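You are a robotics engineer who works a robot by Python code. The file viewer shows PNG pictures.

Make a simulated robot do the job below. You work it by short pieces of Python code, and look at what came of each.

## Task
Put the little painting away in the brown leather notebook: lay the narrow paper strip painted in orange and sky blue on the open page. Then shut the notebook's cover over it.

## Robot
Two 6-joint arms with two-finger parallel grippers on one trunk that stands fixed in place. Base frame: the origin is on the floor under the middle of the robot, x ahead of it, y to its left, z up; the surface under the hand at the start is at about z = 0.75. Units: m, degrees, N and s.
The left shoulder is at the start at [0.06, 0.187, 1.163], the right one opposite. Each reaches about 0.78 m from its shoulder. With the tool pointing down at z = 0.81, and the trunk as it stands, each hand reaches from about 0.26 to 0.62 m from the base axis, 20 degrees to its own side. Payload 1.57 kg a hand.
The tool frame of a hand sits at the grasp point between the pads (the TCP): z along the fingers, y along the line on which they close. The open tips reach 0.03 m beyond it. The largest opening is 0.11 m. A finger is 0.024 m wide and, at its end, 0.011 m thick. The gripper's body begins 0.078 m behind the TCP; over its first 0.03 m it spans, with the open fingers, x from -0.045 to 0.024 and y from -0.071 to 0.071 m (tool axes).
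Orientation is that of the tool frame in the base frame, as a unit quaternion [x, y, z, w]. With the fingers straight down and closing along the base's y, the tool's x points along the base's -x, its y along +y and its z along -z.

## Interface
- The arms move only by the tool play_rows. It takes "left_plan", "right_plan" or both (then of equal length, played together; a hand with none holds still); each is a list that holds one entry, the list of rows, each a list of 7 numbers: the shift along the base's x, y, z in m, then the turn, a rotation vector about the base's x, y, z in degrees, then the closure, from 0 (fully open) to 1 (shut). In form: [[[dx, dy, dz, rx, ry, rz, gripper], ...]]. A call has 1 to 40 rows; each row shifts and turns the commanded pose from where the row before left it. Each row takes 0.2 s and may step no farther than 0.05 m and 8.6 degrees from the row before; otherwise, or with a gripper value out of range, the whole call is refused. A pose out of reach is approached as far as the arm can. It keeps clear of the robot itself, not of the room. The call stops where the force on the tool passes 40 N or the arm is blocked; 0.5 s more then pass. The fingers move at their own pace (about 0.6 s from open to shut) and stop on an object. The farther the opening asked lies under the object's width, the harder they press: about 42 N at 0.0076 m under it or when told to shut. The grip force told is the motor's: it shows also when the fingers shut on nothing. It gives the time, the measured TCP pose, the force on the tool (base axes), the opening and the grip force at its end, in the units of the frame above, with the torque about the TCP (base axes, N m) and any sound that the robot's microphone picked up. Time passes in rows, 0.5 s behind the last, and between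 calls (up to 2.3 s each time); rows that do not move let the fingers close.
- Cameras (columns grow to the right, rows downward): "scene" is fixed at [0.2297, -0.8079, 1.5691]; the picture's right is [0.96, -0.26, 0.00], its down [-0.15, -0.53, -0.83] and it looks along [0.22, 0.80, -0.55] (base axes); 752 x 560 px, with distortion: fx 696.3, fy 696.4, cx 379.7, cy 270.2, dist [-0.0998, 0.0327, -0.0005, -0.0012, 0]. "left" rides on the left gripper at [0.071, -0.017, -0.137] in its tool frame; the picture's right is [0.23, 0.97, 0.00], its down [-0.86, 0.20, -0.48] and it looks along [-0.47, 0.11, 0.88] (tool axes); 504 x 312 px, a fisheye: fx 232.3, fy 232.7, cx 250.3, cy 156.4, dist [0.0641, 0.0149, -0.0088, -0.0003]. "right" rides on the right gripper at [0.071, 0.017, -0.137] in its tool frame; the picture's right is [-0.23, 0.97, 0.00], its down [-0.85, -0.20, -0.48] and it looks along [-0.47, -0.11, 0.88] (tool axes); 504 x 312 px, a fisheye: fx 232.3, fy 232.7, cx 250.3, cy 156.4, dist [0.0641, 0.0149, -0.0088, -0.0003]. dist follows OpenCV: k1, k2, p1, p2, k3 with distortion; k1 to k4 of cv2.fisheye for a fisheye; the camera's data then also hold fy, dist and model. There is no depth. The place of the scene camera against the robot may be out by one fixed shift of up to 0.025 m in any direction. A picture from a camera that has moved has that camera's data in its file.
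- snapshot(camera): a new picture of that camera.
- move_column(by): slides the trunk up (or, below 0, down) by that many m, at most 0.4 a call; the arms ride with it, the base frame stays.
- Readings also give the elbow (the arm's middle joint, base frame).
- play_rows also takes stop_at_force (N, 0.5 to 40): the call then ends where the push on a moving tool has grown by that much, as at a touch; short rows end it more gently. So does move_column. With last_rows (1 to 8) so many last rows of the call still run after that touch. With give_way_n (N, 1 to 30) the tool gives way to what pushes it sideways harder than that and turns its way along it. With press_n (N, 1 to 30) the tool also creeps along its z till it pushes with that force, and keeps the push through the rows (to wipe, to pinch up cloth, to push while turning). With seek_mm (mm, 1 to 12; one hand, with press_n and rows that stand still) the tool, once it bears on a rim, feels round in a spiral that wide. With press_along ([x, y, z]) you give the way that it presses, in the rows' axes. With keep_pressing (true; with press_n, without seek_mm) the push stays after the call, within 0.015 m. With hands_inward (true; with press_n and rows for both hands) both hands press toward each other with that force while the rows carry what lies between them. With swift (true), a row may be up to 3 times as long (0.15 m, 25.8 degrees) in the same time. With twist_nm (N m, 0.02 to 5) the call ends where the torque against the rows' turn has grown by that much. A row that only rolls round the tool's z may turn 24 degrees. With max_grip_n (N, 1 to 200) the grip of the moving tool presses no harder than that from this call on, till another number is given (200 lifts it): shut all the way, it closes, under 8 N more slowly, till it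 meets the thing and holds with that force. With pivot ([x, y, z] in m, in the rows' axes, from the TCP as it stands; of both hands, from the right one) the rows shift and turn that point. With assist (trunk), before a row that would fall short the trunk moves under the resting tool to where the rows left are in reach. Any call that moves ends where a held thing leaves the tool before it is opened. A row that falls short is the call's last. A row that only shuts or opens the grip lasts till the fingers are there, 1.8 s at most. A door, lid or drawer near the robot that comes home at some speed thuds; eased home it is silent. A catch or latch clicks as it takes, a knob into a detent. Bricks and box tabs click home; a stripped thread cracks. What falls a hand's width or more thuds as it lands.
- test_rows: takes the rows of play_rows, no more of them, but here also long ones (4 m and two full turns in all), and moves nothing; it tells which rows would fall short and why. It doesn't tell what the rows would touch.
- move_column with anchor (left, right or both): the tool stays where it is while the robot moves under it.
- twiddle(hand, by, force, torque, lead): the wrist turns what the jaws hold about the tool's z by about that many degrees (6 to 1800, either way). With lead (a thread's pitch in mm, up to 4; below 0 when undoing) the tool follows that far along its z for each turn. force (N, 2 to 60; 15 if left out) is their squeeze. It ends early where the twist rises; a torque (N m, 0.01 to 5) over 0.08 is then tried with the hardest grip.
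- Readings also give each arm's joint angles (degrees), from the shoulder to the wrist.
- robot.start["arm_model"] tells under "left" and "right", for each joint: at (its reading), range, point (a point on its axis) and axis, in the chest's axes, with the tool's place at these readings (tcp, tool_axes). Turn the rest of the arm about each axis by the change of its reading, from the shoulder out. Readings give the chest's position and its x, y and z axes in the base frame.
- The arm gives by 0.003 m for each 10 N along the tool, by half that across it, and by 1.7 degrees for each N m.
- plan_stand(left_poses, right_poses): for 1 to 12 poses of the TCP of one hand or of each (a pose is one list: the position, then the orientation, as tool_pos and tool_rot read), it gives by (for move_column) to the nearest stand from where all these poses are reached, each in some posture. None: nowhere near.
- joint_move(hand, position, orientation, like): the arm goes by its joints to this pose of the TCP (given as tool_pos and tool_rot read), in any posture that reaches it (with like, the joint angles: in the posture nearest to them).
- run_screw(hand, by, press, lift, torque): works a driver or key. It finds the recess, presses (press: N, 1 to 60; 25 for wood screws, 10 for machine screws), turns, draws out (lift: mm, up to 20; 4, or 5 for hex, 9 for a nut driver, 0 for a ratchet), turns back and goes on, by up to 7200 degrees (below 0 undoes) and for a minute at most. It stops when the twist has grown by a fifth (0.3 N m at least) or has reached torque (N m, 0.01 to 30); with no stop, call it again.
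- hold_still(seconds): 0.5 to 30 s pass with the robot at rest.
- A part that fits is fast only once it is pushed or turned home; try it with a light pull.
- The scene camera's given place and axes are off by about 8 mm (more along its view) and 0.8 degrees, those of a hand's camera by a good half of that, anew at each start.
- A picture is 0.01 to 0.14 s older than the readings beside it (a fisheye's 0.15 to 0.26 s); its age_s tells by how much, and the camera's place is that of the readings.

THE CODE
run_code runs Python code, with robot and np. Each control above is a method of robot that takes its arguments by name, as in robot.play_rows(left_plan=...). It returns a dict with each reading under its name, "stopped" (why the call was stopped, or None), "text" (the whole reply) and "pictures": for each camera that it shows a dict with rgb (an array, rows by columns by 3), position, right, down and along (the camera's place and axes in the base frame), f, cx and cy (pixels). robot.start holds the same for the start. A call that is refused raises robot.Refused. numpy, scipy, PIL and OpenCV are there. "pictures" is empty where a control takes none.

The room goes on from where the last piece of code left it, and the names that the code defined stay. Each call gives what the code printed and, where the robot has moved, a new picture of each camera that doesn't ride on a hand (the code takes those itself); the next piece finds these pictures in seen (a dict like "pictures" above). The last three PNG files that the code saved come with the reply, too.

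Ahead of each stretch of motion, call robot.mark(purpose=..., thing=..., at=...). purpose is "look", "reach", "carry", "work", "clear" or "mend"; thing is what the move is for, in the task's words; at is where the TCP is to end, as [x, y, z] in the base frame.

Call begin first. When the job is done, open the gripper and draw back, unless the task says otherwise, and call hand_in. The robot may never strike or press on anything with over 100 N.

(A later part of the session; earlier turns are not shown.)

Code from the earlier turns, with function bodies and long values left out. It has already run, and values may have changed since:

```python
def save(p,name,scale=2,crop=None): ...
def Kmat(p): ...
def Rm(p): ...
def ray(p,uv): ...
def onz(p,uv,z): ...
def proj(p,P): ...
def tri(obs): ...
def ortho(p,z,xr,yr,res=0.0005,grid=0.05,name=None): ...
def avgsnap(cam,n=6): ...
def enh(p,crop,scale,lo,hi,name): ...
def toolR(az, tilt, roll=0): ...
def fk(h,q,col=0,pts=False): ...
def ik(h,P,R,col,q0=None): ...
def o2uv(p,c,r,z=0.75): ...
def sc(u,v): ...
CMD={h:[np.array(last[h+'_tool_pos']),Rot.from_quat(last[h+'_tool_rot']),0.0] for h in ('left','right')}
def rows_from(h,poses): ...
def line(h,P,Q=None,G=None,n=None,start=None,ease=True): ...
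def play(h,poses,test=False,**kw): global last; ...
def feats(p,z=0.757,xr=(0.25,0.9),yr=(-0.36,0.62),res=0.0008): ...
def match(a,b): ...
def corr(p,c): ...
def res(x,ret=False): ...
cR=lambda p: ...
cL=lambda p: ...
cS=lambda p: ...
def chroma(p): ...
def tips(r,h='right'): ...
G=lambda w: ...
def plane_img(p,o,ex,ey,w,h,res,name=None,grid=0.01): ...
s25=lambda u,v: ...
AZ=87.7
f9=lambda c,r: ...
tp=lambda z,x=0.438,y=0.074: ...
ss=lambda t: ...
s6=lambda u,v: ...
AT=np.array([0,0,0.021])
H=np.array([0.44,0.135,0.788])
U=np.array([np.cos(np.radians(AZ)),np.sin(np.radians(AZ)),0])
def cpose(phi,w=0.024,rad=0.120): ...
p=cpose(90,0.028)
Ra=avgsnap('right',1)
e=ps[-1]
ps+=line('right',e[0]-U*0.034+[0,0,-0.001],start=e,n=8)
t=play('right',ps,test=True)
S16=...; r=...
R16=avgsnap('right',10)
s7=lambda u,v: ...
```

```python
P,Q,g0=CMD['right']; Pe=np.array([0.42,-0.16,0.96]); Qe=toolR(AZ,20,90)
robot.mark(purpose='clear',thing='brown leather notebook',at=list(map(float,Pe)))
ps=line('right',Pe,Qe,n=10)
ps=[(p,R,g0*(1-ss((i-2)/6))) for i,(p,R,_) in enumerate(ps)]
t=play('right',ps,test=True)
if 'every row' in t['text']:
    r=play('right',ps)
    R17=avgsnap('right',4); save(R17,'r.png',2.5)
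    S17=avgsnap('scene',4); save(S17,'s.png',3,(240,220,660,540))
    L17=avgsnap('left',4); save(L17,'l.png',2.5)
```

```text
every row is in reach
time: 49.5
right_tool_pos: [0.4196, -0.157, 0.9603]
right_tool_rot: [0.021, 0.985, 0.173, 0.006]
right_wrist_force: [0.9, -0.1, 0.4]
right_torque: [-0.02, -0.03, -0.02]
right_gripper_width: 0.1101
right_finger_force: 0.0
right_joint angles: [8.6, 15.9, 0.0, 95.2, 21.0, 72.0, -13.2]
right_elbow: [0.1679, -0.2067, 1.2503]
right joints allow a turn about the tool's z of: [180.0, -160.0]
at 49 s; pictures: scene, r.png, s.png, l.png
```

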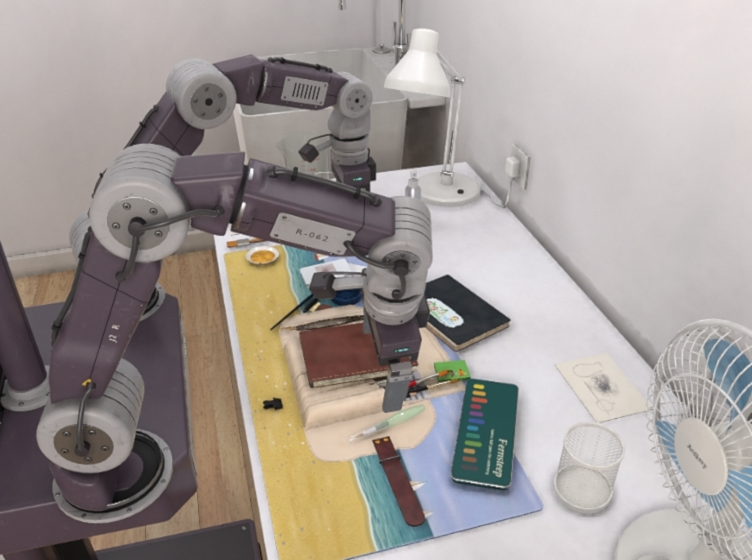

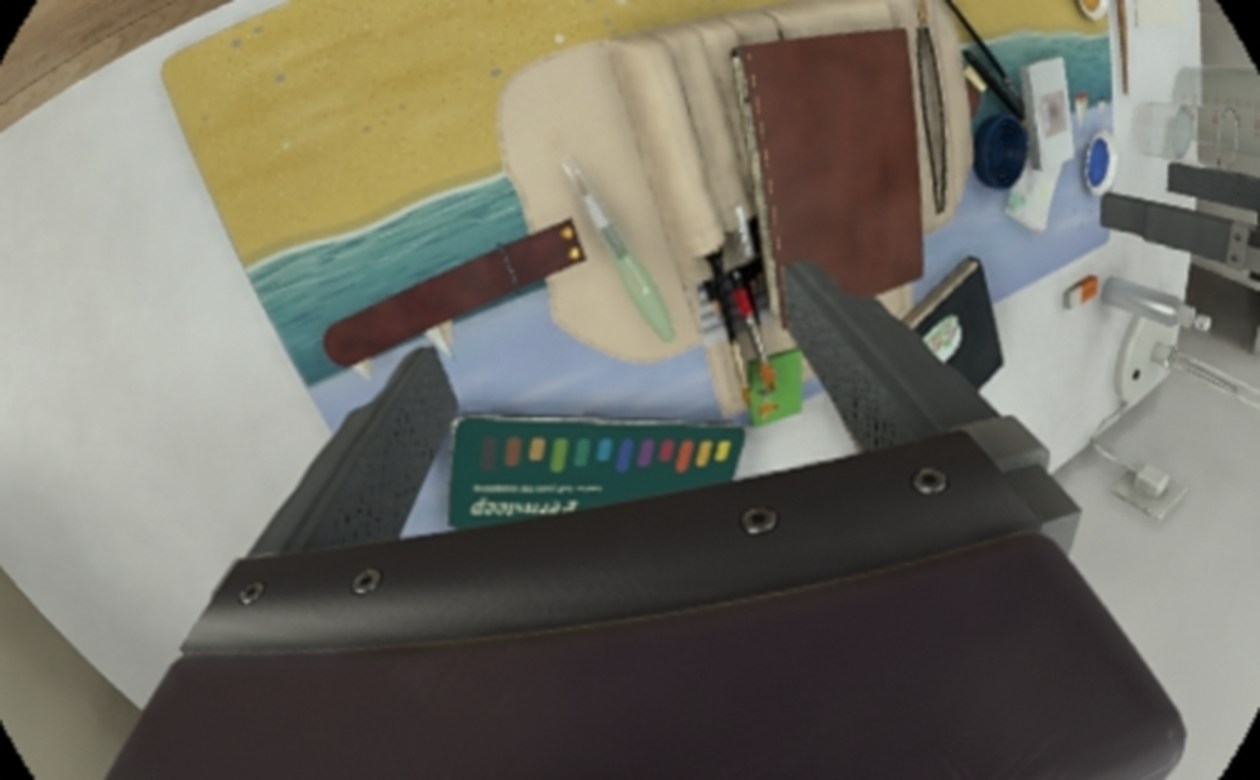

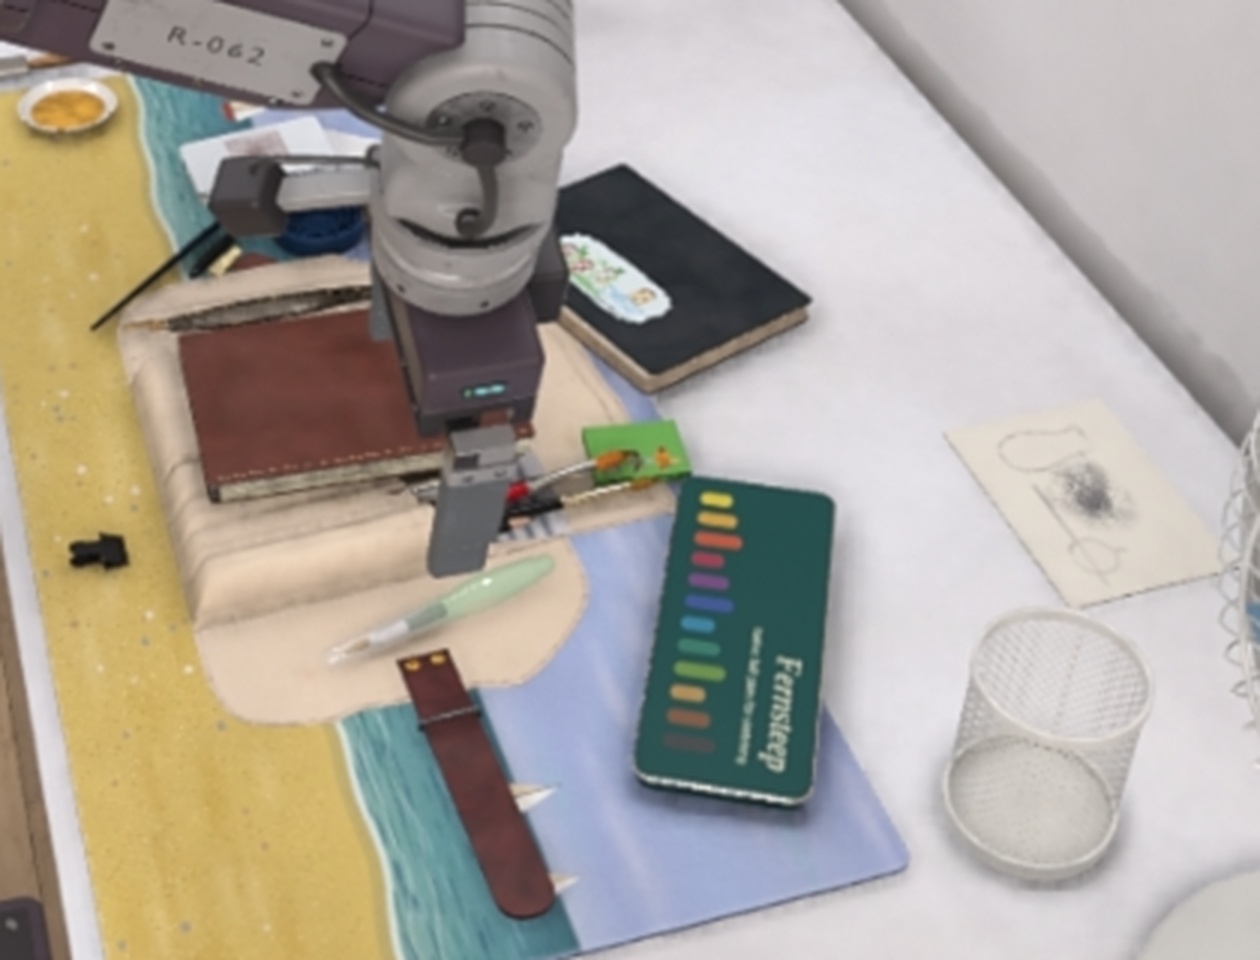

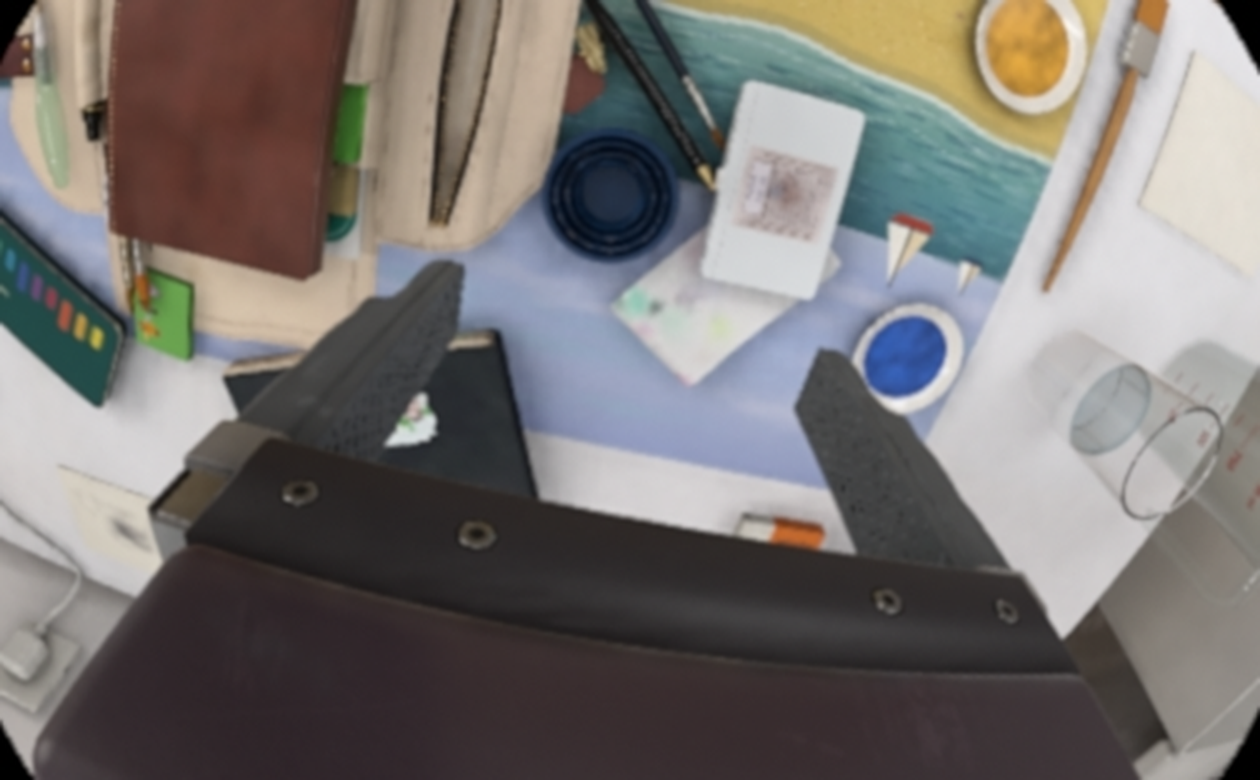

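Request:
hand_in()

```text
Handed in.
```

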